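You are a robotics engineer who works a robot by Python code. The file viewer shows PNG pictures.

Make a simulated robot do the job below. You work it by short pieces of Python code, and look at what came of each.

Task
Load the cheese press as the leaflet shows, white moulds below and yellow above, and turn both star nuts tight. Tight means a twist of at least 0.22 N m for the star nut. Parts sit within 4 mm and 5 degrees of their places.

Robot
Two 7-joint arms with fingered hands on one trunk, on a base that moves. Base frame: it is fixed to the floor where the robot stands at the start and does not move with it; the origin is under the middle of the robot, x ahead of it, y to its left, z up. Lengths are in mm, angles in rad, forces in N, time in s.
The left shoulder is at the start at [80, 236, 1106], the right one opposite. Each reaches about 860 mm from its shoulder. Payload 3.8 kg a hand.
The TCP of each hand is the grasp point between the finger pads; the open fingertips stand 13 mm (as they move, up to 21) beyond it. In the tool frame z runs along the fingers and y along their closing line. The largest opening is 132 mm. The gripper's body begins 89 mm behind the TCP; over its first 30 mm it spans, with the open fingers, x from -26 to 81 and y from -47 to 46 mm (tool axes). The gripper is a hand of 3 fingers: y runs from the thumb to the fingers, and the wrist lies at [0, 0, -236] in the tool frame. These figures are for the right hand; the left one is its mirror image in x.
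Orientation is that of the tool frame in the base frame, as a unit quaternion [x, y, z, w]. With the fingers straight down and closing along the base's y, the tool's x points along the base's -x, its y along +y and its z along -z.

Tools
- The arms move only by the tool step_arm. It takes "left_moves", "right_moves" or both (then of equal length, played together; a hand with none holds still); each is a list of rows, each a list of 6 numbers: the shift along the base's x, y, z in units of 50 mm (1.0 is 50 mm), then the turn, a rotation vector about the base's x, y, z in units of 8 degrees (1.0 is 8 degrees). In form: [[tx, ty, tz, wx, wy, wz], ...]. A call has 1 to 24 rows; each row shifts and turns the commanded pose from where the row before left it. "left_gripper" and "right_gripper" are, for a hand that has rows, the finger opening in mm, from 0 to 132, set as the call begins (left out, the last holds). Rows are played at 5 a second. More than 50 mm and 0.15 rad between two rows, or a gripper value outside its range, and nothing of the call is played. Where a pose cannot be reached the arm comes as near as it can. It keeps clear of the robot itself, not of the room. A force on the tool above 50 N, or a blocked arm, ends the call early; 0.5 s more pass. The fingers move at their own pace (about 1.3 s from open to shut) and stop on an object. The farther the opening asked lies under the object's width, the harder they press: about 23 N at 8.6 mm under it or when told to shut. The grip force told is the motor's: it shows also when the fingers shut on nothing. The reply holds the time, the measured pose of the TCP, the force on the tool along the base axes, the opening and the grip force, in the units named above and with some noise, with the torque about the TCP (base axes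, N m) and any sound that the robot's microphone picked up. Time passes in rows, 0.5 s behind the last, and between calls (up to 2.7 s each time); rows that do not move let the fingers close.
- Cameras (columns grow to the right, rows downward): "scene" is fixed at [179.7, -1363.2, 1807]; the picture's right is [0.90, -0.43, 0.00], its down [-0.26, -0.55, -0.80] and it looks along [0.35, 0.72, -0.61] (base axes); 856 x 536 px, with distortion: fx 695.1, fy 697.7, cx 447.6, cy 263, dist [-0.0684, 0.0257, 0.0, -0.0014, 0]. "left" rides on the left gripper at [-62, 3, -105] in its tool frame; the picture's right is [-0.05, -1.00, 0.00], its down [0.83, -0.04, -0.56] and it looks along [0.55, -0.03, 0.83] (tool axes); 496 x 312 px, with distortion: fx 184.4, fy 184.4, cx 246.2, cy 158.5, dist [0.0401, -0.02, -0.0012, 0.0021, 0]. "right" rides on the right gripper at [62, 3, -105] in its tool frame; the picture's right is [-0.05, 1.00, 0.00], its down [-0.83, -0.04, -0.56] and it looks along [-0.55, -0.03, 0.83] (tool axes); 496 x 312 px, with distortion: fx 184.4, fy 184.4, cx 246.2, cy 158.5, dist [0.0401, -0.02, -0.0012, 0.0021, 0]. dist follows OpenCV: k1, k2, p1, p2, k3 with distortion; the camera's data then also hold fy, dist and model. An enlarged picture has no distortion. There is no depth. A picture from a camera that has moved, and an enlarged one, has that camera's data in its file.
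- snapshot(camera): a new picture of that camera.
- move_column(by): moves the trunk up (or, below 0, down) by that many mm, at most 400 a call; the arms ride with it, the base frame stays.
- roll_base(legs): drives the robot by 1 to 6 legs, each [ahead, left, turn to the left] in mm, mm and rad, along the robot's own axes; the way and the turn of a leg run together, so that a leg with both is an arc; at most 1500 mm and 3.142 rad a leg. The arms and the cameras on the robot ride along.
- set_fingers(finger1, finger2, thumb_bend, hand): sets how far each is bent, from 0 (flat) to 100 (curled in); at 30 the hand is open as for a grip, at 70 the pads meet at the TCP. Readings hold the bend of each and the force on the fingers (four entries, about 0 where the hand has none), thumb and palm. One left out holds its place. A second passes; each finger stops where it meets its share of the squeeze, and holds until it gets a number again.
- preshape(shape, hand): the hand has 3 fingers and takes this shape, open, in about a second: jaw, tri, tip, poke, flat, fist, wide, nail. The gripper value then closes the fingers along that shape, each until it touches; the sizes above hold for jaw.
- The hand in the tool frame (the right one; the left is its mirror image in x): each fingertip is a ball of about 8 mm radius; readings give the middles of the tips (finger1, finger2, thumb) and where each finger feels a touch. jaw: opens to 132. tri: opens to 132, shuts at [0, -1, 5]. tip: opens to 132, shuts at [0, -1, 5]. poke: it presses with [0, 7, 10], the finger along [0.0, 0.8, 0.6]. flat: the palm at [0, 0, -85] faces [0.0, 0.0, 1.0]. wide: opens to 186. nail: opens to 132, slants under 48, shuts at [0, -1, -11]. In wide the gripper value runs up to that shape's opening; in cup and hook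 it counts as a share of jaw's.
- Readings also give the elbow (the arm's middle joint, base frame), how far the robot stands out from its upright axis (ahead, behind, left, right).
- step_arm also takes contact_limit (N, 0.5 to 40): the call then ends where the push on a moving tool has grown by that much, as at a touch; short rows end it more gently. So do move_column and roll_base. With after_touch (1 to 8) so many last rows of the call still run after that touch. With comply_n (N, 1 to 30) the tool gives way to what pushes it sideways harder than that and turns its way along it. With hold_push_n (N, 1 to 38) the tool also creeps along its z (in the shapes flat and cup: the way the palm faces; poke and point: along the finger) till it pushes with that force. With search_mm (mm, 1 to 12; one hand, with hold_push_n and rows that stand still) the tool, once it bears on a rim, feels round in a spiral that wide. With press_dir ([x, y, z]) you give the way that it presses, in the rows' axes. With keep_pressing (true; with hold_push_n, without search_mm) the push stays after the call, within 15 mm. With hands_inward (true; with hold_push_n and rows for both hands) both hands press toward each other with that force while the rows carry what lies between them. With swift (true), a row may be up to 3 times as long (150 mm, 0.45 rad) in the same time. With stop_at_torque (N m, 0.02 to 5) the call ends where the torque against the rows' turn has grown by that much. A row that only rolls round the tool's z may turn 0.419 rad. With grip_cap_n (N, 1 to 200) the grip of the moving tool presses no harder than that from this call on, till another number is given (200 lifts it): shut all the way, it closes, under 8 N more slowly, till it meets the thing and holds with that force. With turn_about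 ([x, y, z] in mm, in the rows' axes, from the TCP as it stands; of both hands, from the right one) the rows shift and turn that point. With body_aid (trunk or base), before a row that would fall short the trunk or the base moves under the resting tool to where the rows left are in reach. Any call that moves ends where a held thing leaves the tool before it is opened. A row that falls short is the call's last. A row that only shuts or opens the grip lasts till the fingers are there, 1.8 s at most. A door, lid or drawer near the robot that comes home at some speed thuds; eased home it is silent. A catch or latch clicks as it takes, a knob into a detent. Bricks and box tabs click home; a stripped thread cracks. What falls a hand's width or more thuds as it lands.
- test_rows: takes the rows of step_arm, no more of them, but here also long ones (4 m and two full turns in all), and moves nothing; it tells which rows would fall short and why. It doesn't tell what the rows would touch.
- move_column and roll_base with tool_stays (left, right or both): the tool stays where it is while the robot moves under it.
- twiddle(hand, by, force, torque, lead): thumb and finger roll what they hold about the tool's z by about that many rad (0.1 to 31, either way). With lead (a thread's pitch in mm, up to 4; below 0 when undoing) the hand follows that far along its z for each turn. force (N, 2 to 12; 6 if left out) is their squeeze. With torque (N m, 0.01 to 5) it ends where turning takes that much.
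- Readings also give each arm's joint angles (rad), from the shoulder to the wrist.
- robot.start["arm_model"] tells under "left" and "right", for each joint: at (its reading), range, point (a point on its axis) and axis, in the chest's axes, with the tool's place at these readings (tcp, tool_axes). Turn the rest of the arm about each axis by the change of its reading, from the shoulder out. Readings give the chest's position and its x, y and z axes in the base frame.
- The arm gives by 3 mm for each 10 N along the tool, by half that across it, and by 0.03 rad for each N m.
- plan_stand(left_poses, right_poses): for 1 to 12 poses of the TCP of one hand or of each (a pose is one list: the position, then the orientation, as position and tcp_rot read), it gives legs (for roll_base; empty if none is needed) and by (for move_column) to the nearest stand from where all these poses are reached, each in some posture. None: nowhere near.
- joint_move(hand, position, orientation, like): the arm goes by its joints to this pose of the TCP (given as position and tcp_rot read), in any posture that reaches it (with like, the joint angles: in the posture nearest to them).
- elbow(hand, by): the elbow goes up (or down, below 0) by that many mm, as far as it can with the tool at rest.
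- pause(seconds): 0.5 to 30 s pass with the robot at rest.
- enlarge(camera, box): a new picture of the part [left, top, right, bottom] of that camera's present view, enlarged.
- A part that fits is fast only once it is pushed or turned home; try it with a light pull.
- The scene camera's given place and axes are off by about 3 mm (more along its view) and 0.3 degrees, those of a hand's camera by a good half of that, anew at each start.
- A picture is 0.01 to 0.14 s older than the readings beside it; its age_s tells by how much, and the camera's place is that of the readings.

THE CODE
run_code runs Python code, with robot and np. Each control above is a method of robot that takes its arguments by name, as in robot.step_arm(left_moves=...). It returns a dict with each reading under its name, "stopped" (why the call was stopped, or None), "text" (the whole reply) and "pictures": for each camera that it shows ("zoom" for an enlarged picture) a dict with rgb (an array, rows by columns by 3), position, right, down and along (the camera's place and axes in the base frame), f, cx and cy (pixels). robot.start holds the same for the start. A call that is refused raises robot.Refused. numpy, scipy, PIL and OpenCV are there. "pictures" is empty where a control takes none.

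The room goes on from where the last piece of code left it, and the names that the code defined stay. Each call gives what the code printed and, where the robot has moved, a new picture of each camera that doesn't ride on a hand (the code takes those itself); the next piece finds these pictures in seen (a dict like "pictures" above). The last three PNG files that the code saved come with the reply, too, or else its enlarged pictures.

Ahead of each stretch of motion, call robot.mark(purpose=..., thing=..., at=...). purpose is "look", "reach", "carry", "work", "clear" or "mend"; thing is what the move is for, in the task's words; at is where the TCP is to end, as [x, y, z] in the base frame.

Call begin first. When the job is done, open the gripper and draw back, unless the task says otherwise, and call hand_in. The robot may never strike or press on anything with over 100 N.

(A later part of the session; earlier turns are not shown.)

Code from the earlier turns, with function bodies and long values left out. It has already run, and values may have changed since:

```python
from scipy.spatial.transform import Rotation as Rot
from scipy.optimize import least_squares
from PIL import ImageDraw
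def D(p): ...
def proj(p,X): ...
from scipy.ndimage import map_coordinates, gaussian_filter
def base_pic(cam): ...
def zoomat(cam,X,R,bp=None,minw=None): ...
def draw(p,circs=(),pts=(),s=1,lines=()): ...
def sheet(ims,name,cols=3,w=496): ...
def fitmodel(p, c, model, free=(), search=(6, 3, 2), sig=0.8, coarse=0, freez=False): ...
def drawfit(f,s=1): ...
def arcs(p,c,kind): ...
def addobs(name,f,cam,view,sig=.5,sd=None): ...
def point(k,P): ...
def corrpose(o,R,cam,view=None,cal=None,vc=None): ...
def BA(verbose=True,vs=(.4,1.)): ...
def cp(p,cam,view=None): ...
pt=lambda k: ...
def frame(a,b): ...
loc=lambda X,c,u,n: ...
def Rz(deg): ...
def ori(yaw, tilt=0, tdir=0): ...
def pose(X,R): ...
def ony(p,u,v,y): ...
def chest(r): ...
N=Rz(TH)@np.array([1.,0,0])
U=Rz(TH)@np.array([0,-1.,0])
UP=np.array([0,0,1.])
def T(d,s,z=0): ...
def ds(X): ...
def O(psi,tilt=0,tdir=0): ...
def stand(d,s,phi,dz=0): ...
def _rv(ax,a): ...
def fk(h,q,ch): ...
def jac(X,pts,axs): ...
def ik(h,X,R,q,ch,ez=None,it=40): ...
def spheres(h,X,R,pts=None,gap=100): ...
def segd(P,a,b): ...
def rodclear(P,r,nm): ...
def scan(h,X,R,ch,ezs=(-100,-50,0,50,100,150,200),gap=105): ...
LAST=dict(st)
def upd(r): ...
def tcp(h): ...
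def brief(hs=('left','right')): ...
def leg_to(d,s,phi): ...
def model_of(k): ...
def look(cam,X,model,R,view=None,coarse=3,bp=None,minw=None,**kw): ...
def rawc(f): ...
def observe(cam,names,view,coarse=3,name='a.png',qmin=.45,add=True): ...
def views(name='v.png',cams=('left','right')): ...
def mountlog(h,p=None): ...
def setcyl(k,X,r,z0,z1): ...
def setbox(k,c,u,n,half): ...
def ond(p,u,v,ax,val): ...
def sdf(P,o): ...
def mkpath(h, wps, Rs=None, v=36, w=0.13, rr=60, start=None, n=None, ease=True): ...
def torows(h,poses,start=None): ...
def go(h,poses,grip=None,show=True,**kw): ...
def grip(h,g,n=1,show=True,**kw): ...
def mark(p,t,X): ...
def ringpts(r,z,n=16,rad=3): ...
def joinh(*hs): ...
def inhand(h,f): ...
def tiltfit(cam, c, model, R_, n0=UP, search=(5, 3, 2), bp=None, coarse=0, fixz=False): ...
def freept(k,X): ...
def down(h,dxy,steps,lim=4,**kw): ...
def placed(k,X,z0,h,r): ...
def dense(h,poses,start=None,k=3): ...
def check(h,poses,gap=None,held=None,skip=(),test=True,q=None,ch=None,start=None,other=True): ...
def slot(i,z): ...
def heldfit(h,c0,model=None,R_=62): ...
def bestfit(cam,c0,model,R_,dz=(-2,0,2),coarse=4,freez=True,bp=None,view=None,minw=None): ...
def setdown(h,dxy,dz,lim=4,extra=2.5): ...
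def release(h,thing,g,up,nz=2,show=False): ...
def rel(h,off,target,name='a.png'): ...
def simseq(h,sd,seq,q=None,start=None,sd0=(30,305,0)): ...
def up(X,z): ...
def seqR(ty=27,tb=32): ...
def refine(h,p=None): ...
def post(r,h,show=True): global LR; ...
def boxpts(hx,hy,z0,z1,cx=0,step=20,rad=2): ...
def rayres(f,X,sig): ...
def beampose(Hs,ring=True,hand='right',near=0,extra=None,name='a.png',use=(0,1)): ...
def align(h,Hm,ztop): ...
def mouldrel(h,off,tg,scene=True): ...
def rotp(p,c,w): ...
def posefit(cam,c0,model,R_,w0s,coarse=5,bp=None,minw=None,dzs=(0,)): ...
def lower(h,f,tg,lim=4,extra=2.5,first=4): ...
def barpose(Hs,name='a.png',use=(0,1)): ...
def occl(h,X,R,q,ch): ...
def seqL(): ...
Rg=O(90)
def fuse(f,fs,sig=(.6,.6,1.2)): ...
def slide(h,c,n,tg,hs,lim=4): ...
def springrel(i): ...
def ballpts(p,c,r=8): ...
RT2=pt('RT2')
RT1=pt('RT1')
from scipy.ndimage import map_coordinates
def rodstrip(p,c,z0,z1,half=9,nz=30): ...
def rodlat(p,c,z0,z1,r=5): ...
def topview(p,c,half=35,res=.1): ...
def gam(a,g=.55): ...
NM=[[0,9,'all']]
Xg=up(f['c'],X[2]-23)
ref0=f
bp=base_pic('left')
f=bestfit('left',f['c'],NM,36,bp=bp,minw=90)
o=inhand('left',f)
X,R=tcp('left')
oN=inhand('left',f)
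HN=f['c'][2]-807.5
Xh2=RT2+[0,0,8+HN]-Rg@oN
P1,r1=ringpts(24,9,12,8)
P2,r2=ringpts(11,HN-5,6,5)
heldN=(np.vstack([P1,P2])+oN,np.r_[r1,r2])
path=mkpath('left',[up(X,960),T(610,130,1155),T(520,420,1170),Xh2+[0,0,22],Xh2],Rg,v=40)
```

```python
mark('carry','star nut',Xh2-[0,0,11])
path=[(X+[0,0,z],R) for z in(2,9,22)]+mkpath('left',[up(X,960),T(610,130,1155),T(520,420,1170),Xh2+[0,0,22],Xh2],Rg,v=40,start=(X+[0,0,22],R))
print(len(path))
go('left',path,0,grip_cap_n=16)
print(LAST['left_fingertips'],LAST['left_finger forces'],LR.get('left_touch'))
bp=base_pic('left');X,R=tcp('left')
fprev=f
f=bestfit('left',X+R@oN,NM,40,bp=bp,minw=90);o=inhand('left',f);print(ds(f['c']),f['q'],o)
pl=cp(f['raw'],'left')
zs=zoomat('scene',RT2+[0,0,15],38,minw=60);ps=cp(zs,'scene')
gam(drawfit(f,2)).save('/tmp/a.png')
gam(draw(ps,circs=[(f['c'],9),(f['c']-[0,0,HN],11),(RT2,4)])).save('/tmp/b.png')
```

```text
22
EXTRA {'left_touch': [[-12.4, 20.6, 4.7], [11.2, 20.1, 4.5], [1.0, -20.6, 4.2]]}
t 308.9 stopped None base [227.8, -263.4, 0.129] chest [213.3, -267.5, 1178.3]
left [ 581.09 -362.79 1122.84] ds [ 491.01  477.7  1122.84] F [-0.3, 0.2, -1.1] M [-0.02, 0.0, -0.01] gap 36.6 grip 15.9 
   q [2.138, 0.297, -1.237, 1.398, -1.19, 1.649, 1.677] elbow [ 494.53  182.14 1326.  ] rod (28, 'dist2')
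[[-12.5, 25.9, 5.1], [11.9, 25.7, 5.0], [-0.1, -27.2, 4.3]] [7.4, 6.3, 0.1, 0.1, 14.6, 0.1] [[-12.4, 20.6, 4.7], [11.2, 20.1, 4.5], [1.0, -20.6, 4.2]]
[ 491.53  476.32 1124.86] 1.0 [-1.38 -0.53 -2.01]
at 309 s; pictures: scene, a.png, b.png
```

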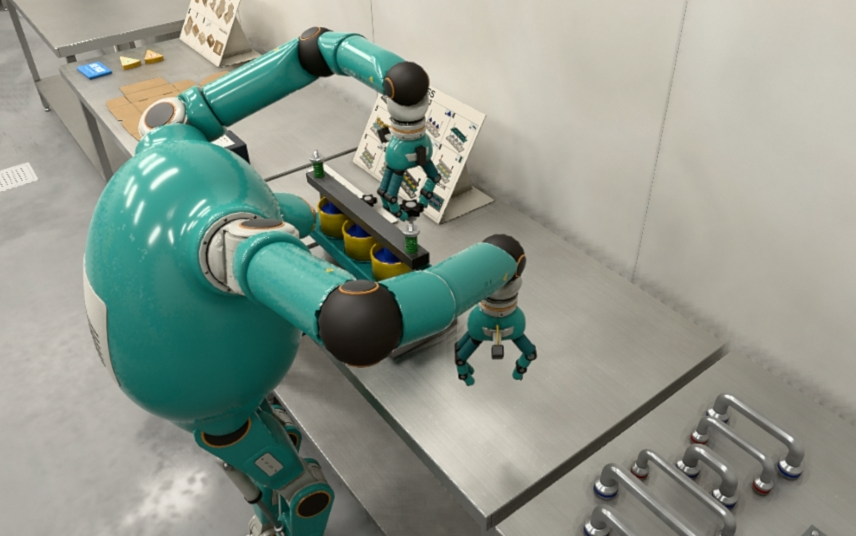

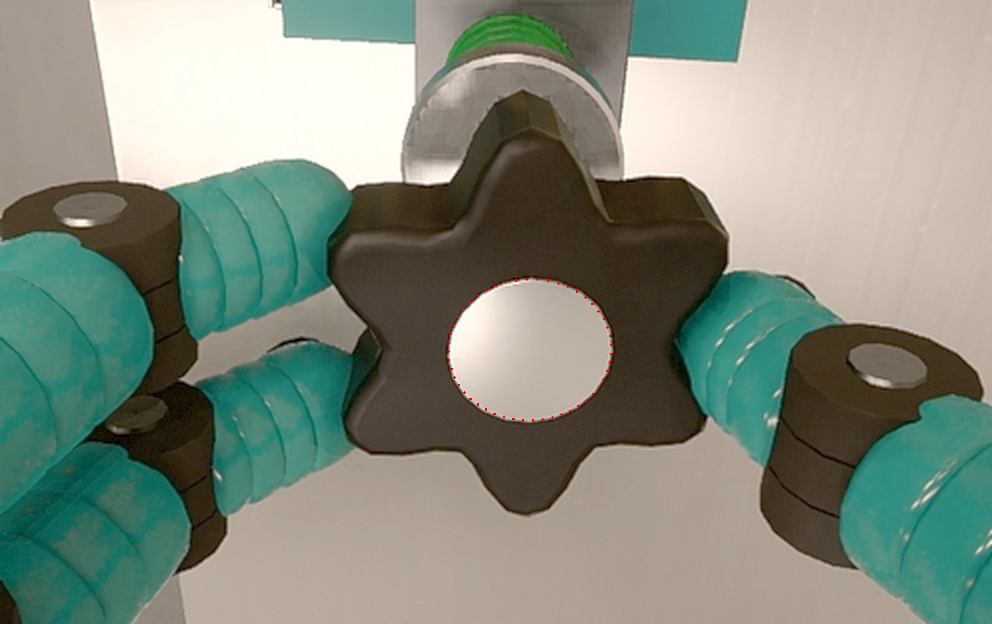

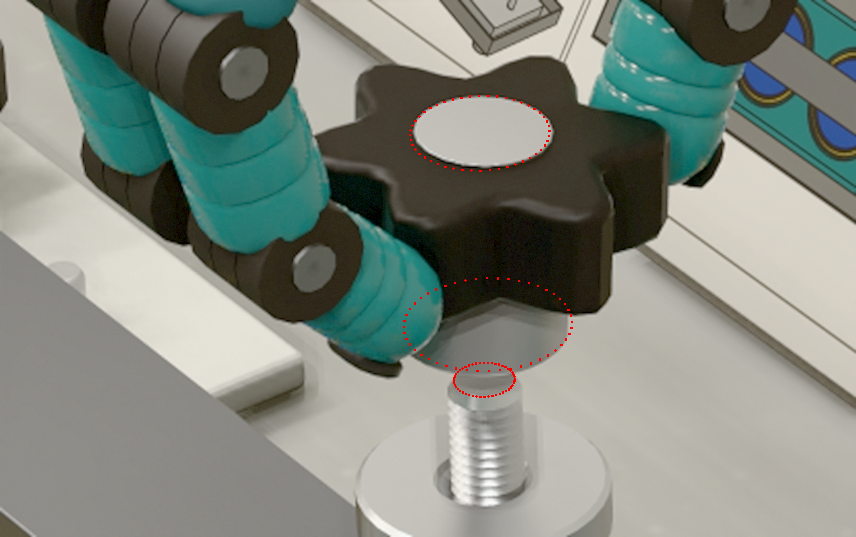

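```python
import cv2
TH48=np.arange(48)*np.pi/24
NP=dict(r0=20.,r1=4.,zt=.8,z1=2.,z2=15.,st=1.2,rh=11.,zh=30.,rc=9.)
def nutrings(m):
    r=m['r0']+m['r1']*np.cos(6*TH48);e=np.stack([np.cos(TH48),np.sin(TH48),0*TH48],1);o=np.ones(48)
    def ring(rr,z): return e*(rr*o)[:,None]-[0,0,z]
    return [ring(r-m['st'],m['zt']),ring(r,m['z1']),ring(r,m['z2']),ring(m['rh'],m['z2']),ring(m['rh'],m['zh']),ring(m['rc'],0)]
def nutR(w): return Rot.from_rotvec([w[0],w[1],0]).as_matrix()@Rot.from_rotvec([0,0,w[2]]).as_matrix()
def nutsegs(m):
    g=nutrings(m);A=[];B=[];K=[]
    for k in(0,1,2,4,5): A.append(g[k]);B.append(np.roll(g[k],-1,0));K+=[k]*48
    for t in np.arange(4)/4:
        A.append(g[1]+(g[2]-g[1])*t);B.append(g[1]+(g[2]-g[1])*(t+.25));K+=[6]*48
    A.append(g[3]+(g[4]-g[3])*.7);B.append(g[4]);K+=[7]*48
    return np.vstack(A),np.vstack(B),np.array(K)
def nutdata(p,c,w,m,s,hub=True):
    Rn=nutR(w);g=[proj(p,c+r@Rn.T) for r in nutrings(m)];H,W=p['rgb'].shape[:2];SS=3
    mask=np.zeros((H*SS,W*SS),'uint8');P=lambda a:np.round(((np.array(a)+.5)*SS-.5)*16).astype('int32')
    for k in range(5): cv2.fillPoly(mask,[P(g[k])],1,shift=4)
    for a,b in((0,1),(1,2),(3,4)):
        for i in range(48): cv2.fillPoly(mask,[P([g[a][i],g[a][(i+1)%48],g[b][(i+1)%48],g[b][i]])],1,shift=4)
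    A,B,K=nutsegs(m);a=proj(p,c+A@Rn.T);b=proj(p,c+B@Rn.T);mid=(a+b)/2;t=b-a;L=np.linalg.norm(t,axis=1);n=np.stack([t[:,1],-t[:,0]],1)/(L[:,None]+1e-9)
    def ins(x): x=np.round((x+.5)*SS-.5).astype(int);return mask[x[:,1].clip(0,H*SS-1),x[:,0].clip(0,W*SS-1)]>0
    i1,i2=ins(mid+.7*n),ins(mid-.7*n);n[i1&~i2]*=-1;ok=((i1!=i2)&(L>1.5))|(K==5)
    if not hub: ok&=(K!=4)&(K!=7)
    cc=proj(p,c)[0];k5=K==5;n[k5]*=-np.sign(((mid[k5]-cc)*n[k5]).sum(1))[:,None]
    ok&=(mid[:,0]>s+3)&(mid[:,0]<W-s-4)&(mid[:,1]>s+3)&(mid[:,1]<H-s-4)
    img=gaussian_filter(np.asarray(p['rgb'],float),(.7,.7,0));ts=np.arange(-s-2,s+2.01,.25);idx=[];E=[]
    for i in np.where(ok)[0]:
        tt=t[i]/L[i];q=mid[i]+ts[:,None]*n[i]
        v=np.mean([np.stack([map_coordinates(img[...,k],[q[:,1]+d*tt[1],q[:,0]+d*tt[0]],order=1) for k in range(3)],1) for d in(-1,0,1)],0)
        y=v.mean(1);gr=np.gradient(y)*4
        if K[i] in(4,7): gr=np.abs(gr)
        j=8+np.argmax(gr[8:-8])
        if gr[j]<(2 if K[i] in(4,7) else 4): continue
        if K[i] not in(4,7) and (v[j-8,1]>v[j-8,0]+8 or y[j-8]>95): continue
        wv=gr[j-4:j+5].clip(0)**2;idx.append(i);E.append(mid[i]+n[i]*(wv@ts[j-4:j+5]/wv.sum()))
    return np.array(idx,int),np.array(E).reshape(-1,2),n[idx]
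def nutfit(ps_,c,w,m=None,free=(),ss=(10,6,4,3),fixtilt=False,hub=True,offs=True):
    m=dict(m or NP);c=np.array(c,float);w=np.array(w,float);off=np.zeros((len(ps_),3));w0=w.copy()
    for s in ss:
        D=[nutdata(p,c+off[i],w,m,s,hub) for i,p in enumerate(ps_)]
        def unp(x):
            mm=dict(m);mm.update(zip(free,x[6:6+len(free)]));o=np.vstack([np.zeros(3),x[6+len(free):].reshape(-1,3)]);return x[:3],x[3:6]*.02,mm,o
        def res(x,full=False):
            cc,ww,mm,o=unp(x);A,B,K=nutsegs(mm);M=(A+B)/2@nutR(ww).T
            r=[((proj(p,cc+o[i]+M[d[0]])-d[1])*d[2]).sum(1) for i,(p,d) in enumerate(zip(ps_,D))]
            if full: return r
            return np.concatenate(r+[o.ravel()*(.3 if offs else 30),(ww-w0)[:2]*(3000 if fixtilt else 0)])
        sol=least_squares(res,np.r_[c,w/.02,[m[k] for k in free],off[1:].ravel()],loss='soft_l1' if s>5 else 'cauchy',f_scale=.7)
        c,w,m,off=unp(sol.x)
    r=res(sol.x,True)
    return dict(c=c,w=w,n=nutR(w)[:,2],m=m,off=off,D=D,ps=ps_,q=[(int((abs(x)<1).sum()),len(x)) for x in r])
def drawnut(f,i=0,s=1):
    p=f['ps'][i];im=gam(draw(p,s=s));d=ImageDraw.Draw(im);A,B,K=nutsegs(f['m']);M=f['c']+f['off'][i]+(A+B)/2@nutR(f['w']).T
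    for u,v in (proj(p,M[f['D'][i][0]])+.5)*s-.5: d.ellipse([u-1.2,v-1.2,u+1.2,v+1.2],fill=(255,0,0))
    return im
yawU=np.arctan2(U[1],U[0])
g0=nutfit([ref0['p']],ref0['c'],[0,0,yawU],free=('r0','r1','zt','z1','z2','st'),fixtilt=True,hub=False)
print(g0['m'],g0['q'],ds(g0['c']),np.degrees(g0['w']-[0,0,yawU]))
drawnut(g0,0,2).save('/tmp/a.png')
```

```text
{'r0': np.float64(20.653481657563532), 'r1': np.float64(4.052524756691734), 'zt': np.float64(1.331294065946207), 'z1': np.float64(2.3953600251441136), 'z2': np.float64(14.836281841409043), 'st': np.float64(0.6204615963374596), 'rh': 11.0, 'zh': 30.0, 'rc': 9.0} [(112, 115)] [673.95  66.14 837.19] [-0.    0.    0.03]
at 309 s; pictures: a.png
```

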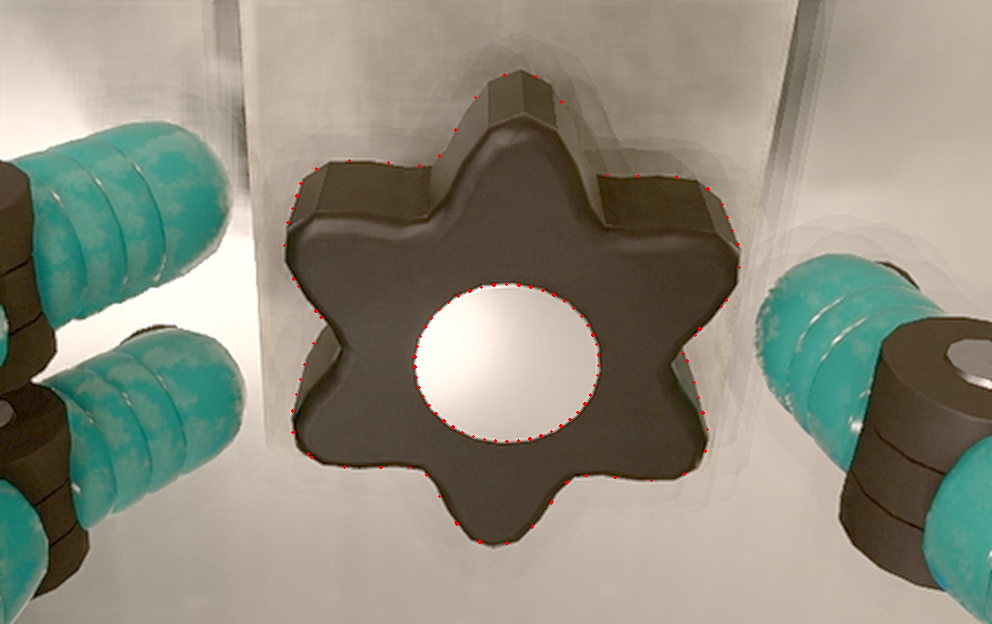

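```python
NP=dict(g0['m'])
def nutbest(ps_,c,yaws,tilts=((0,0),(.06,0),(-.06,0),(0,.06),(0,-.06)),**kw):
    best=None
    for y in yaws:
        for t in tilts:
            try: g=nutfit(ps_,c,[t[0],t[1],y],**kw)
            except Exception as e: continue
            if best is None or sum(a for a,b in g['q'])>sum(a for a,b in best['q']): best=g
    return best
def shownut(g,nm=''): print(nm,ds(g['c']),'tilt(d,s) deg',np.degrees(ds(g['n'])[:2]),'yaw',round(np.degrees(g['w'][2]-yawU),2),'bottom',ds(g['c']-g['n']*g['m']['zh']),g['q'],[ds(o) for o in g['off'][1:]])
gp=nutbest([fprev['p']],fprev['c'],[yawU],tilts=((0,0),),hub=False);shownut(gp,'gripped on board')
gh=nutbest([pl],f['c'],[yawU,yawU+.07],hub=False);shownut(gh,'hand')
gs=nutfit([ps],gh['c'],gh['w'],hub=True,free=('rh','zh'));shownut(gs,'scene');print(gs['m'])
gb=nutfit([pl,ps],gh['c'],gh['w'],free=('rh','zh'));shownut(gb,'both');print(gb['m'])
drawnut(gb,0,2).save('/tmp/a.png');drawnut(gb,1,1).save('/tmp/b.png')
```

```text
gripped on board [672.59  66.1  837.2 ] tilt(d,s) deg [-0.09 -0.31] yaw 0.4 bottom [672.64  66.26 807.2 ] [(104, 108)] []
hand [ 491.57  476.29 1124.93] tilt(d,s) deg [ 3.59 -0.81] yaw 2.95 bottom [ 489.69  476.71 1095.  ] [(101, 105)] []
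scene [ 496.57  469.53 1119.86] tilt(d,s) deg [ 3.46 -0.29] yaw 2.92 bottom [ 494.75  469.68 1089.75] [(88, 100)] []
{'r0': np.float64(20.653481657563532), 'r1': np.float64(4.052524756691734), 'zt': np.float64(1.331294065946207), 'z1': np.float64(2.3953600251441136), 'z2': np.float64(14.836281841409043), 'st': np.float64(0.6204615963374596), 'rh': np.float64(11.476177530276452), 'zh': np.float64(30.1746909140431), 'rc': 9.0}
both [ 491.56  476.32 1124.94] tilt(d,s) deg [ 3.58 -0.45] yaw 2.94 bottom [ 489.68  476.55 1094.95] [(101, 106), (88, 99)] [array([ 3.22, -4.16, -3.07])]
{'r0': np.float64(20.653481657563532), 'r1': np.float64(4.052524756691734), 'zt': np.float64(1.331294065946207), 'z1': np.float64(2.3953600251441136), 'z2': np.float64(14.836281841409043), 'st': np.float64(0.6204615963374596), 'rh': np.float64(11.447472154463547), 'zh': np.float64(30.053862239791034), 'rc': 9.0}
at 309 s; pictures: a.png, b.png
```

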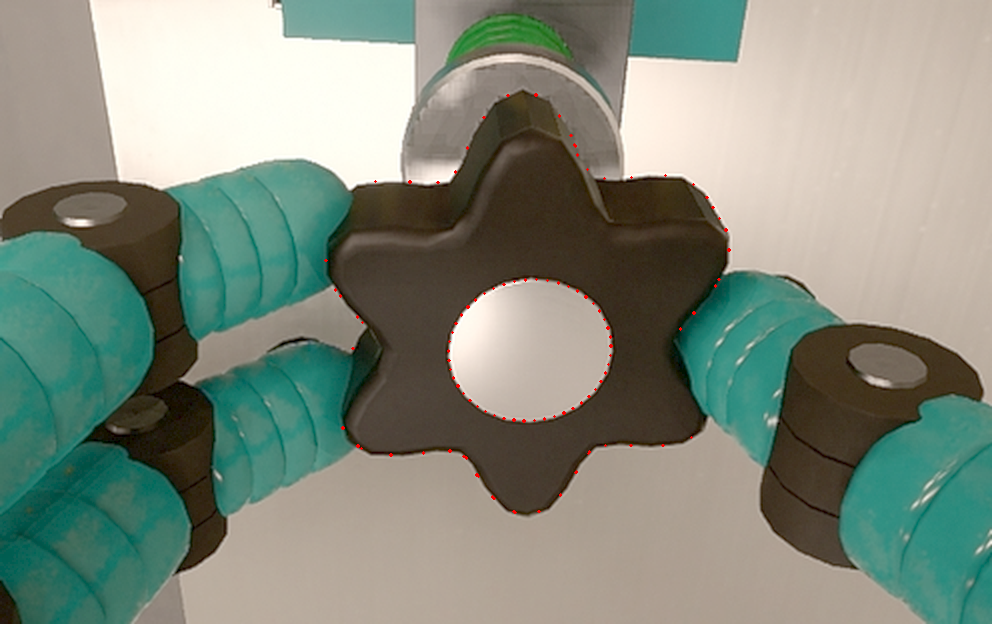

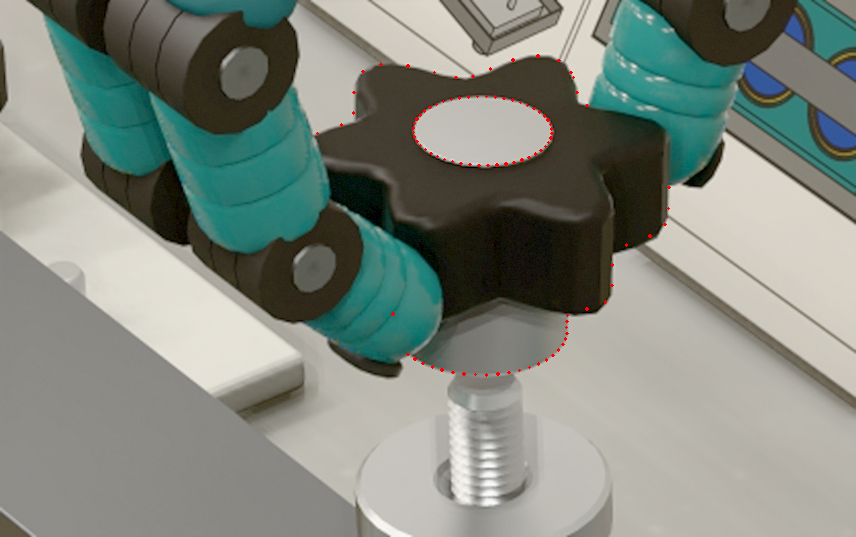

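```python
NP.update(rh=11.45,zh=30.05)
X,R=tcp('left');cb=gb['c']-gb['n']*NP['zh'];nN=R.T@gb['n'];ob=R.T@(cb-X);print(nN,ob)
tg=up(cb+.4*N+.3*U,1087.6)
c=slide('left',cb,gb['n'],tg,[6,4,2.3,.8,-.7,-2,-3.3,-4.6,-6,-7.5,-9,-10.5],4)
print(ds(c))
def nutlook(h,RT,yaw=None,c0=None,save=True,tilts=((0,0),),scene=True,n0=UP):
    X,R=tcp(h);c0=X+[0,0,2] if c0 is None else c0
    pl=cp(zoomat(h,c0,40,cp(base_pic(h),h),minw=90),h)
    f0=fitmodel(pl,c0,NM,coarse=5,search=(4,3,2),freez=True)
    ys=[yaw] if yaw is not None else yawU+np.arange(6)*np.pi/18
    g=nutbest([pl],f0['c'],ys,tilts=tilts,hub=False);shownut(g,'hand');ims=[drawnut(g,0,2)]
    if scene:
        ps=cp(zoomat('scene',up(RT,c0[2]-18),38,minw=60),'scene')
        try:
            g2=nutfit([pl,ps],g['c'],g['w']);shownut(g2,'both');ims.append(drawnut(g2,1,1))
        except Exception as e: ims.append(gam(ps['rgb']))
    if save: sheet(ims,'/tmp/a.png',cols=2,w=760)
    X,R=tcp(h);print('in hand',R.T@(g['c']-X),R.T@g['n'])
    return g
g=nutlook('left',RT2,gb['w'][2])
```

```text
[-0.01 -0.06 -1.  ] [-1.04  1.38 27.89]
EXTRA {'left_touch': [[-11.9, 21.1, 5.8], [10.9, 20.0, 4.8], [0.2, -20.8, 2.8]]}
t 311.6 stopped None base [227.7, -263.5, 0.129] chest [212.9, -267.5, 1178.3]
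left [ 579.6  -364.39 1105.42] ds [ 489.21  478.94 1105.42] F [-1.5, 2.1, 1.8] M [0.06, -0.02, -0.01] gap 36.8 grip 15.8 
   q [2.136, 0.297, -1.267, 1.468, -1.246, 1.606, 1.728] elbow [ 493.56  182.85 1322.  ] rod (17, 'dist2')
[ 489.55  477.78 1077.51]
hand [ 489.5   477.43 1107.85] tilt(d,s) deg [ 0.22 -0.33] yaw 2.87 bottom [ 489.38  477.61 1077.8 ] [(99, 105)] []
both [ 489.48  477.44 1107.86] tilt(d,s) deg [-0.04 -0.05] yaw 2.86 bottom [ 489.49  477.47 1077.81] [(98, 102), (85, 97)] [array([ 3.54, -4.78, -2.03])]
in hand [-1.52 -0.44 -2.4 ] [-0.01 -0.07 -1.  ]
at 312 s; pictures: scene, a.png
```

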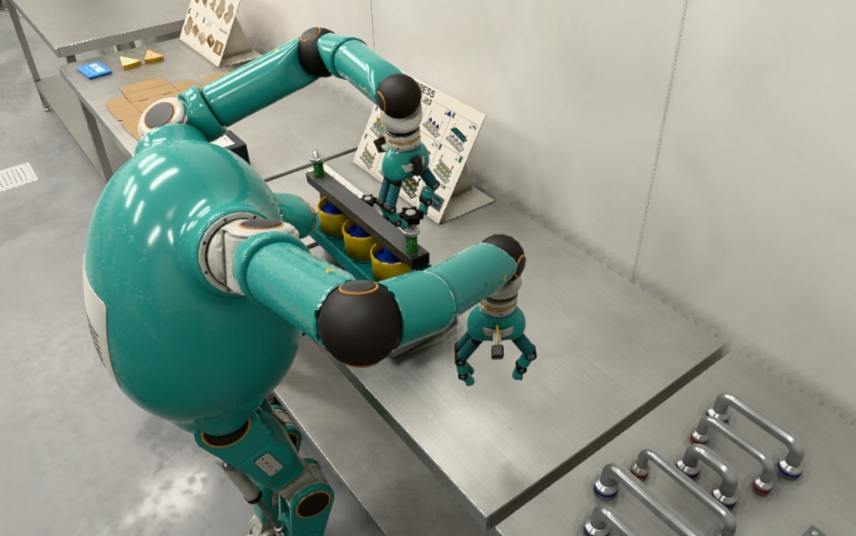

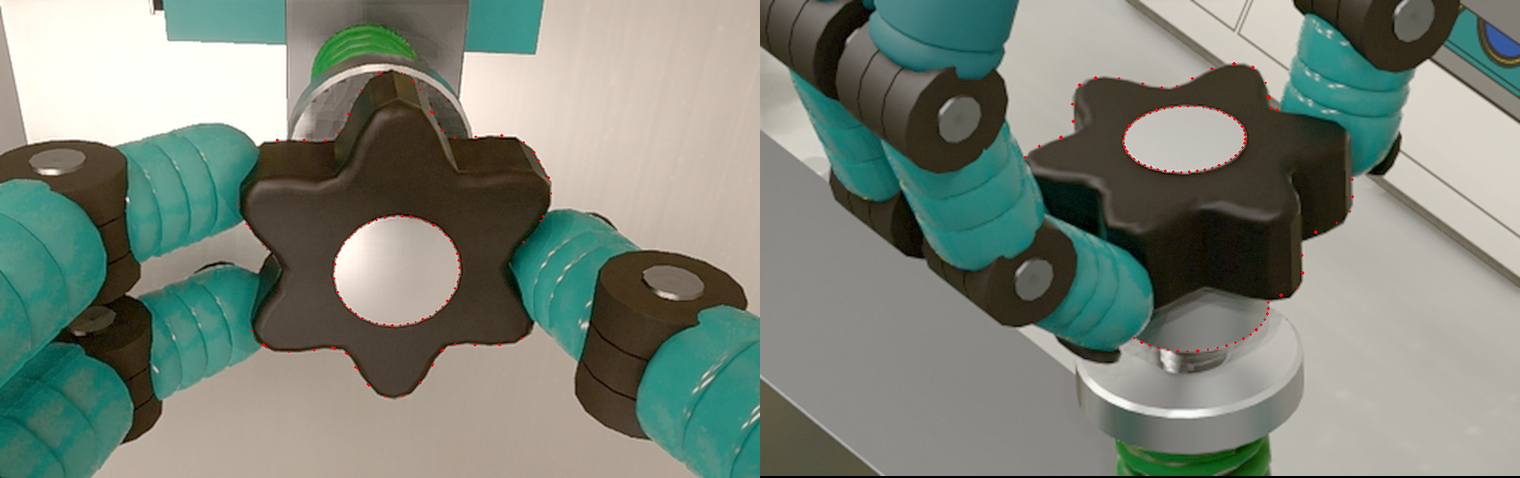

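```python
X,R=tcp('left');mark('work','star nut',X-[0,0,1])
ta=[float(v) for v in (up(g['c'],X[2])-X)]
def rollrows(a,n): return [[0,0,0,0,0,float(a/n/np.radians(8))] for _ in range(n)]
z0=g['c'][2]
try:
    r=robot.step_arm(left_moves=rollrows(-4.2,18),turn_about=ta,hold_push_n=4,stop_at_torque=.15);ang=-4.2
except robot.Refused as e:
    print('refused',e)
    r=robot.step_arm(left_moves=rollrows(-3.57,24),turn_about=ta,hold_push_n=4,stop_at_torque=.15);ang=-3.57
upd(r);post(r,'left');print([l for l in r['text'].split('\n') if not l.startswith(('left_','right_'))])
X1,R1=tcp('left');da=Rot.from_matrix(R1@R.T).as_rotvec()[2];print('turned',da)
g=nutlook('left',RT2,g['w'][2]+da)
```

```text
EXTRA {'left_touch': [[-12.3, 20.2, 5.0], [10.8, 18.6, 5.0], [-0.4, -22.0, 4.2]]}
t 315.6 stopped None base [227.7, -263.4, 0.129] chest [213.0, -267.4, 1178.3]
left [ 581.03 -361.03 1104.34] ds [ 491.32  475.96 1104.34] F [-1.0, 2.9, 3.0] M [0.07, 0.05, 0.06] gap 36.8 grip 16.2 
   q [1.943, 0.176, -1.009, 1.346, -1.414, 1.883, -2.489] elbow [ 507.03  201.43 1260.8 ] rod (17, 'dist2')
['time: 315.6', "left joints allow a turn about the tool's z of: [0.524, -6.283]", 'trunk travel left (down, up): [-476.0, 6.0]', 'robot x, y, heading: [227.7, -263.4, 0.129]', 'stands out: [410.0, 280.0, 313.0, 620.0]', 'chest position: [213.0, -267.4, 1178.3]', 'chest axes: [[0.98, 0.1285, -0.1517], [-0.1301, 0.9915, -0.0002], [0.1504, 0.0199, 0.9884]]']
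turned 2.0849521038192016
hand [ 489.68  475.82 1107.02] tilt(d,s) deg [-0.64 -0.03] yaw 122.52 bottom [ 490.01  475.83 1076.97] [(104, 109)] []
both [ 489.71  475.81 1107.03] tilt(d,s) deg [-0.19  0.05] yaw 123.0 bottom [ 489.81  475.79 1076.98] [(102, 102), (87, 107)] [array([ 2.97, -2.61, -1.88])]
in hand [-1.37 -1.1  -2.61] [-0.02 -0.07 -1.  ]
at 316 s; pictures: scene, a.png
```

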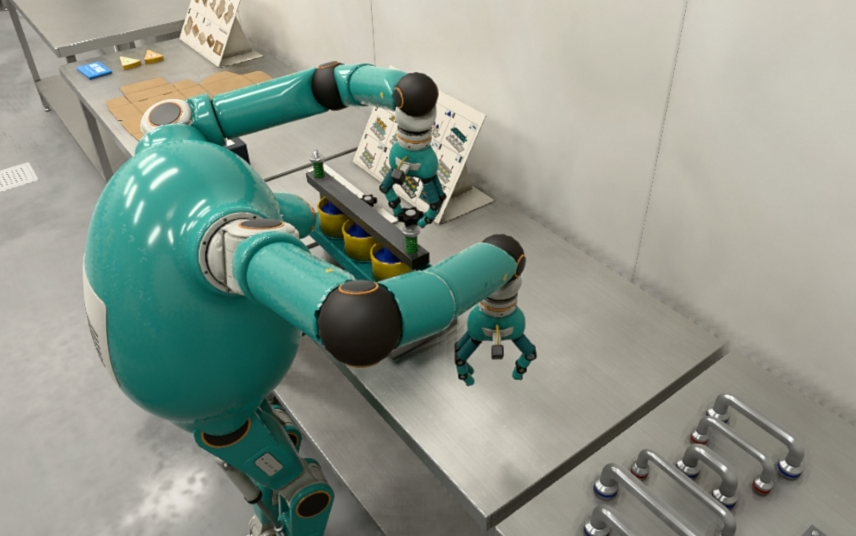

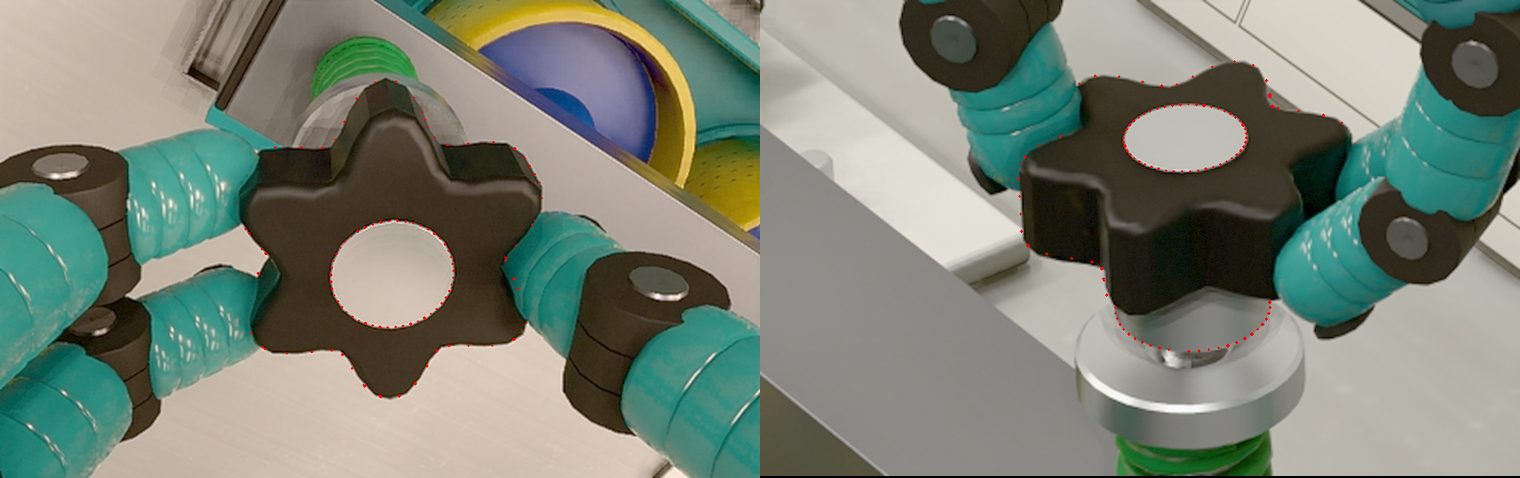

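```python
def nutz(RT,z0,save=None):
    c0=up(RT,z0);f=bestfit('scene',c0,NM,38,minw=60,dz=(0,),freez=False,coarse=5)
    P=f['p']['position'];d=f['c']-P;t=((RT-P)[:2]@d[:2])/(d[:2]@d[:2]);c=P+t*d
    return round(c[2],2),round(float(np.cross(d[:2]/np.linalg.norm(d[:2]),(RT-c)[:2])),2),round(f['q'],2)
print(nutz(RT2,1108))
Xr,Rr=tcp('right');print(ds(Xr),[ (p,round(Rot.from_matrix(O(p)@Rr.T).magnitude(),2)) for p in range(-180,181,30)])
def psi_of(R):
    return np.degrees(Rot.from_matrix(R@O(0).T).as_rotvec()[2])
print(psi_of(Rr),psi_of(tcp('left')[1]))
q=np.array(LAST['right_joint angles']);ch=chest(LAST)
for dp in range(0,330,30):
    q,e,pts=ik('right',up(RT2,1105),O(psi_of(Rr)+dp),q,ch);print(dp,round(psi_of(Rr)+dp),round(e,1),q,ds(pts[3]))
print(robot.start['arm_model']['right'].keys() if isinstance(robot.start['arm_model']['right'],dict) else '')
print([j['range'] for j in robot.start['arm_model']['right']['joints']] if 'joints' in robot.start['arm_model']['right'] else robot.start['arm_model']['right'])
```

```text
(np.float64(1108.21), -0.07, np.float64(1.0))
[438.43 776.95 968.62] [(-180, 2.21), (-150, 2.74), (-120, 3.02), (-90, 2.5), (-60, 1.98), (-30, 1.45), (0, 0.93), (30, 0.4), (60, 0.12), (90, 0.64), (120, 1.17), (150, 1.69), (180, 2.21)]
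53.18344203382548 -150.21580984390866
0 53 0.0 [ 1.92  1.18 -1.23  2.13  2.01 -1.62 -1.19] [ 388.71  757.07 1314.85]
30 83 0.0 [ 1.86  1.16 -1.16  2.13  2.   -1.66 -1.69] [ 393.66  757.59 1304.17]
60 113 0.0 [ 1.81  1.15 -1.1   2.13  1.98 -1.69 -2.2 ] [ 398.63  757.6  1293.24]
90 143 0.0 [ 1.77  1.13 -1.04  2.13  1.97 -1.73 -2.71] [ 403.63  757.06 1282.01]
120 173 31.9 [ 1.52  0.92 -0.68  2.17  1.88 -2.01 -3.  ] [ 439.56  731.34 1208.48]
150 203 157.6 [ 1.6   0.79 -0.67  2.39  1.95 -2.01 -3.  ] [ 463.2   690.86 1216.33]
180 233 273.3 [ 1.67  0.62 -0.58  2.51  2.1  -2.01 -3.  ] [ 484.18  636.59 1222.46]
210 263 378.3 [ 1.68  0.33 -0.18  2.51  2.56 -2.01 -3.  ] [ 498.12  557.07 1207.89]
240 293 419.5 [ 1.75 -0.15  0.05  2.51  2.86 -2.01 -3.  ] [ 470.61  413.3  1189.14]
270 323 504.4 [ 1.85 -0.4   0.08  2.51  2.86 -2.01 -3.  ] [ 425.16  339.21 1191.78]
300 353 581.7 [ 2.83 -0.4   0.86  2.51  2.86 -2.01 -3.  ] [ 275.03  290.24 1386.34]
dict_keys(['at', 'range', 'point', 'axis', 'slides', 'tcp', 'tool_axes'])
{'at': [2.79427, 1.26344, -1.38195, 1.72735, 2.43351, -2.0101, -0.29182], 'range': [[-1.15192, 2.96706], [-0.40143, 2.56563], [-2.56563, 2.56563], [0.03491, 2.51327], [-2.86234, 2.86234], [-2.00713, 2.00713], [-3.00197, 3.00197]], 'point': [[20.0, -173.9, 0.0], [26.9, -231.2, 37.8], [45.7, -291.8, 110.9], [92.5, -410.0, 299.7], [104.9, -342.2, 371.7], [118.4, -166.8, 471.8], [140.6, -166.8, 421.5]], 'axis': [[0.0, -0.9553, 0.2955], [0.9403, -0.1006, -0.3252], [0.1943, -0.6259, 0.7553], [-0.976, -0.0464, 0.2126], [0.0665, 0.8666, 0.4946], [0.8762, -0.2878, 0.3866], [0.4038, 0.0005, -0.9149]], 'slides': [False, False, False, False, False, False, False], 'tcp': [213.8, -166.7, 255.5], 'tool_axes': [[-0.9149, 0.0002, -0.4038], [0.0, 1.0, 0.0005], [0.4038, 0.0005, -0.9149]]}
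at 316 s; pictures: 1116_zoom.png
```

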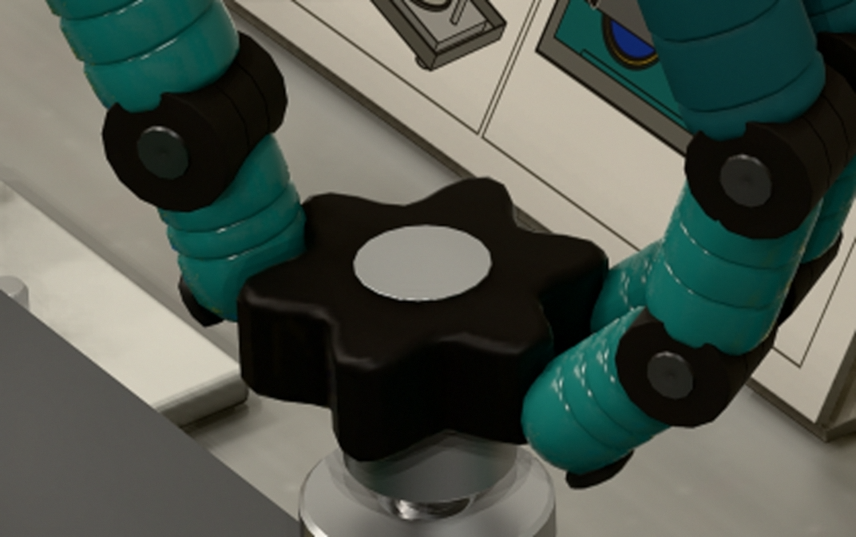

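```python
setcyl('N2',RT2,25,1078,1108.2)
X,R=tcp('left');cN=pt('N1')+T(-.1,-.8,0);Xn=up(cN,833.5)
st_=(X+[0,0,40],R)
def tonut(start=None,w=.24): return mkpath('left',[T(560,380,1160),T(620,110,1120),up(Xn,950),up(Xn,857)],[(.27,O(-70)),(.54,O(10)),(.82,Rg)],v=42,w=w,start=start)
path=tonut(st_);print(len(path))
check('left',path,gap=56,start=st_,test=False)
```

```text
22
left 66 rows; ikerr 0.0 q [ 1.27  1.25 -1.3   1.59 -1.59  1.3   0.71] elbow [ 437.51 -160.14 1174.17] | [(10, 'N1', 'dist', 65), (23, 'N2', 'dist', 0), (37, 'board', 'dist', 65), (42, 'table', 'dist', 65)]
at 316 s; pictures: none, as the robot has not moved
```

```python
release('left','star nut',56,40,nz=1)
mark('reach','star nut',Xn)
path=tonut()
try: go('left',path)
except robot.Refused as e:
    print('refused',e);go('left',tonut(w=.145))
print('nut2',nutz(RT2,1108))
bp=base_pic('left')
f=bestfit('left',cN,NM,36,bp=bp,minw=90);print(ds(f['c']),f['q'],inhand('left',f))
g=nutfit([f['p']],f['c'],[0,0,yawU],hub=False);shownut(g)
zs=zoomat('scene',RT2+[0,0,2],38,minw=60);ps=cp(zs,'scene')
sheet([drawnut(g,0,2),gam(ps['rgb'])],'/tmp/a.png',cols=2,w=760)
```

```text
refused row 2 steps farther than a row can; nothing moved
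t 325.1 stopped None base [227.8, -263.5, 0.129] chest [214.3, -267.7, 1179.2]
left [660.85 136.58 857.39] ds [674.78   6.57 857.39] F [-0.5, 0.4, 0.3] M [0.01, 0.0, 0.03] gap 56.1 grip 0.0 
   q [1.648, 1.239, -1.861, 1.592, -1.36, 1.045, 0.677] elbow [ 455.32 -134.36 1237.5 ] rod (153, 'fore1')
nut2 (np.float64(1108.21), -0.07, np.float64(1.0))
[674.29   5.99 837.16] 1.0 [-0.6   0.4  20.23]
 [674.28   5.87 837.37] tilt(d,s) deg [-0.07 -0.33] yaw 0.01 bottom [674.32   6.04 807.32] [(122, 122)] []
at 325 s; pictures: scene, a.png
```

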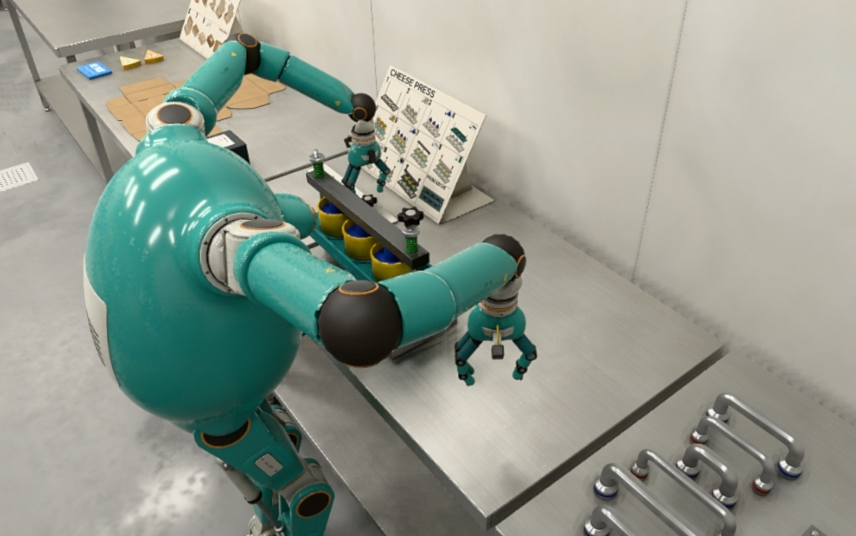

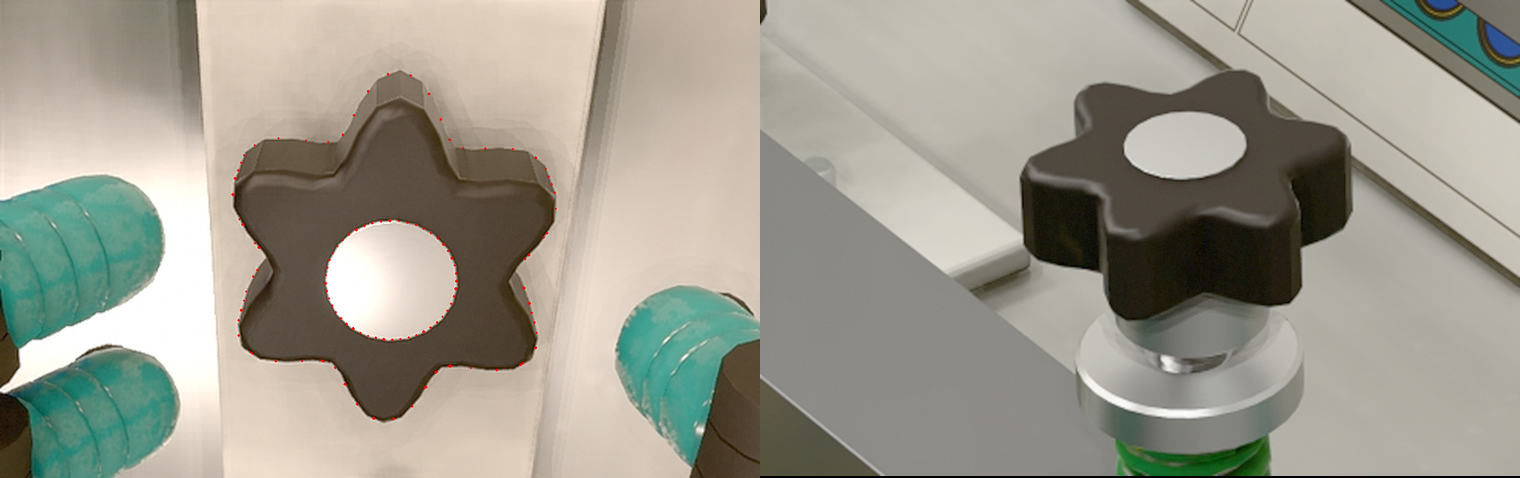

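```python
X,R=tcp('left')
Xg=g['c']-Rg@np.array([0,.3,-3.8])
go('left',[(Xg+[0,0,z],Rg) for z in(16,8,2.5,0)],show=False)
bp=base_pic('left')
f=bestfit('left',g['c'],NM,36,bp=bp,minw=90);o=inhand('left',f);print(ds(f['c']),f['q'],o)
if np.hypot(o[0],o[1])<2 and abs(o[2]+3.8)<2.5:
    grip('left',0,2,grip_cap_n=10)
    print(LAST['left_fingertips'],LAST['left_finger forces'],LR.get('left_touch'))
g=nutlook('left',RT1,yawU,c0=f['c'],scene=False)
```

```text
[673.62   4.49 837.02] 1.0 [ 0.72 -0.71 -4.71]
EXTRA {'left_mean force': [0.31, 0.02, 0.05], 'left_touch': [[-12.5, 21.2, 4.3], [11.3, 21.2, 3.1], [0.2, -22.3, 4.7]], 'right_mean force': [0.0, -0.15, -0.1]}
t 327.6 stopped None base [227.8, -263.5, 0.129] chest [214.3, -267.6, 1179.1]
left [658.98 138.92 832.52] ds [673.45   3.89 832.52] F [0.2, 0.1, -0.2] M [-0.02, -0.03, -0.01] gap 40.2 grip 10.6 
   q [1.602, 1.215, -1.869, 1.576, -1.391, 0.993, 0.695] elbow [ 459.8  -130.01 1223.1 ] rod (148, 'fore1')
[[-12.2, 27.0, 5.6], [11.1, 26.6, 4.7], [0.0, -28.5, 3.7]] [3.9, 4.1, 0.0, 0.0, 8.8, 0.0] [[-12.5, 21.2, 4.3], [11.3, 21.2, 3.1], [0.2, -22.3, 4.7]]
hand [672.45   4.24 837.75] tilt(d,s) deg [ 0.44 -0.59] yaw 0.27 bottom [672.22   4.55 807.7 ] [(108, 110)] []
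in hand [ 0.34  0.99 -5.23] [-0.01 -0.01 -1.  ]
at 328 s; pictures: scene, a.png
```

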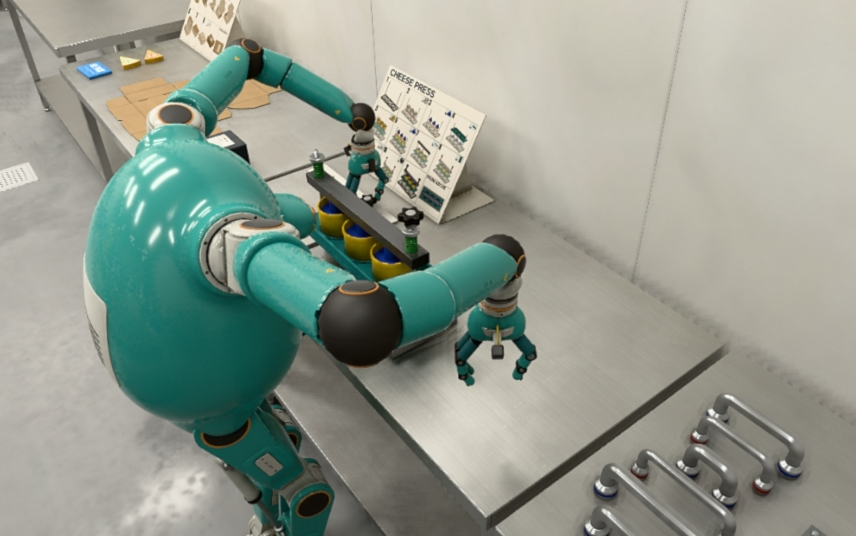

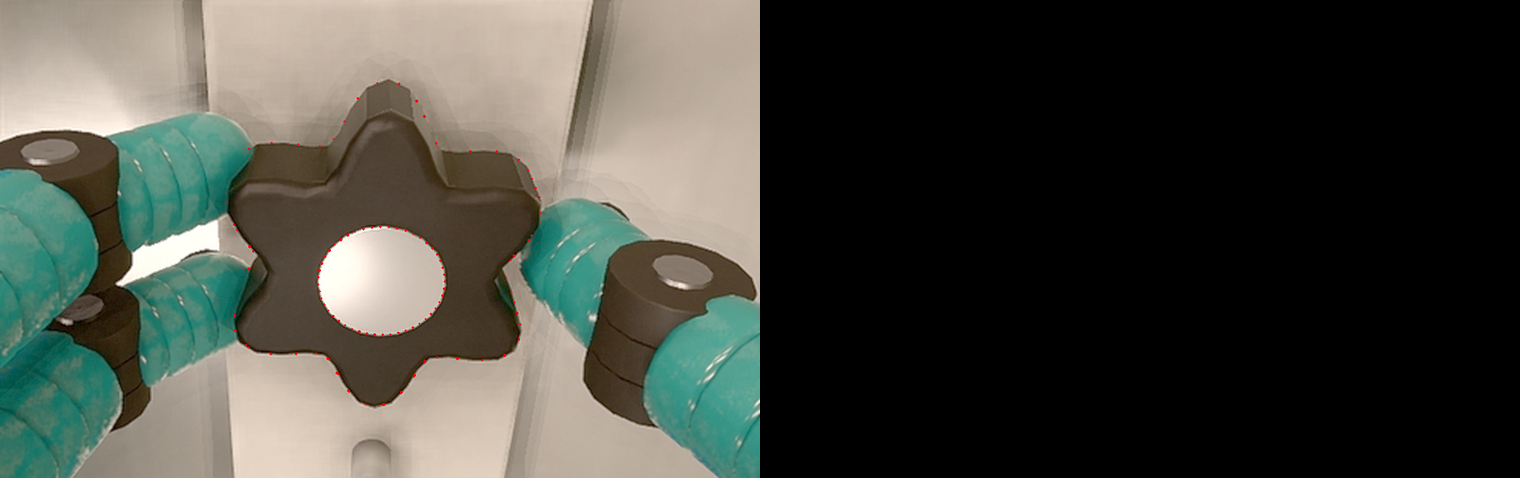

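```python
X,R=tcp('left');oN=R.T@(g['c']-X)
Xh1=RT1+[0,0,7+NP['zh']]-Rg@oN
heldN=(np.vstack([P1,P2])+oN,np.r_[r1,r2])
path=[(X+[0,0,z],R) for z in(3,11,24)]+mkpath('left',[up(X,980),T(565,70,1175),Xh1+[0,0,26],Xh1],Rg,v=38,start=(X+[0,0,24],R))
check('left',path,held=heldN,skip=('N1',));print(ds(Xh1))
```

```text
left 51 rows; ikerr 0.0 q [ 2.26  1.49 -1.63  2.26 -1.01  1.51  1.25] elbow [ 372.1 -157.9 1358.5] | [(2, 'board', 'held', 0), (7, 'rod1', 'held', 50), (8, 'table', 'held', 0), (24, 'A1', 'held', 50), (32, 'S1', 'held', 50), (34, 'peg4', 'held', 0)]
   17 rows: every row is in reach
[ 490.34  116.72 1119.41]
at 328 s; pictures: scene
```

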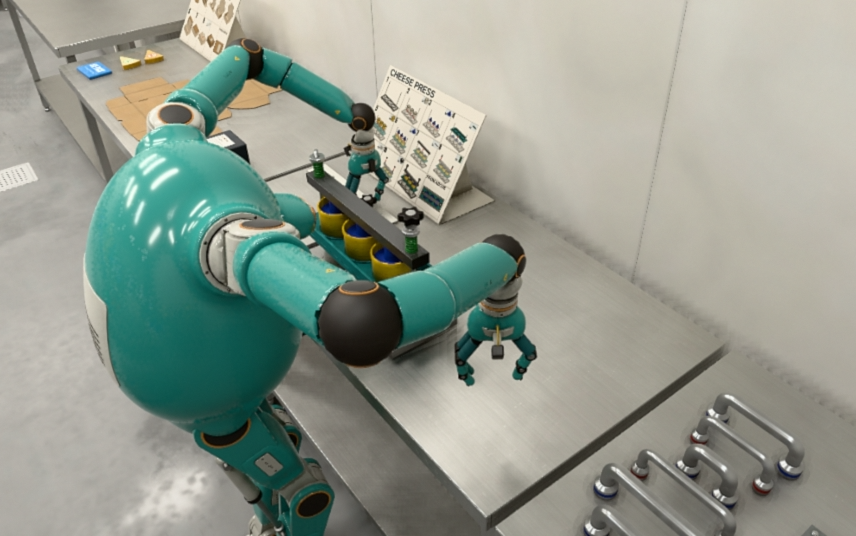

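```python
mark('carry','star nut',Xh1-[0,0,15.5])
go('left',path)
print(LAST['left_fingertips'],LAST['left_finger forces'])
X,R=tcp('left')
g=nutlook('left',RT1,yawU,c0=X+R@oN,tilts=((0,0),(.04,0),(-.04,0),(0,.04),(0,-.04)))
```

```text
EXTRA {'left_touch': [[-12.2, 22.2, 2.5], [11.2, 20.8, 2.7], [0.2, -22.5, 4.1]]}
t 331.5 stopped None base [227.8, -263.4, 0.129] chest [207.9, -268.4, 1183.3]
left [ 505.38  -10.73 1120.04] ds [ 491.63  117.59 1120.04] F [0.0, -0.4, -0.7] M [0.02, 0.02, 0.0] gap 40.0 grip 10.3 
   q [2.15, 1.468, -1.566, 2.241, -1.037, 1.517, 1.25] elbow [ 372.86 -159.92 1361.1 ] rod (26, 'dist1')
[[-12.2, 27.0, 5.6], [11.1, 26.6, 4.7], [0.0, -28.5, 3.7]] [4.0, 3.8, 0.0, 0.0, 8.3, 0.1]
hand [ 490.71  118.06 1125.51] tilt(d,s) deg [ 1.58 -0.6 ] yaw 0.25 bottom [ 489.89  118.37 1095.47] [(98, 105)] []
both [ 490.71  118.07 1125.54] tilt(d,s) deg [ 1.52 -0.22] yaw 0.2 bottom [ 489.91  118.18 1095.5 ] [(97, 104), (92, 105)] [array([ 1.49, -3.61, -0.17])]
in hand [ 0.46  0.89 -5.47] [-0.01 -0.03 -1.  ]
at 331 s; pictures: scene, a.png
```

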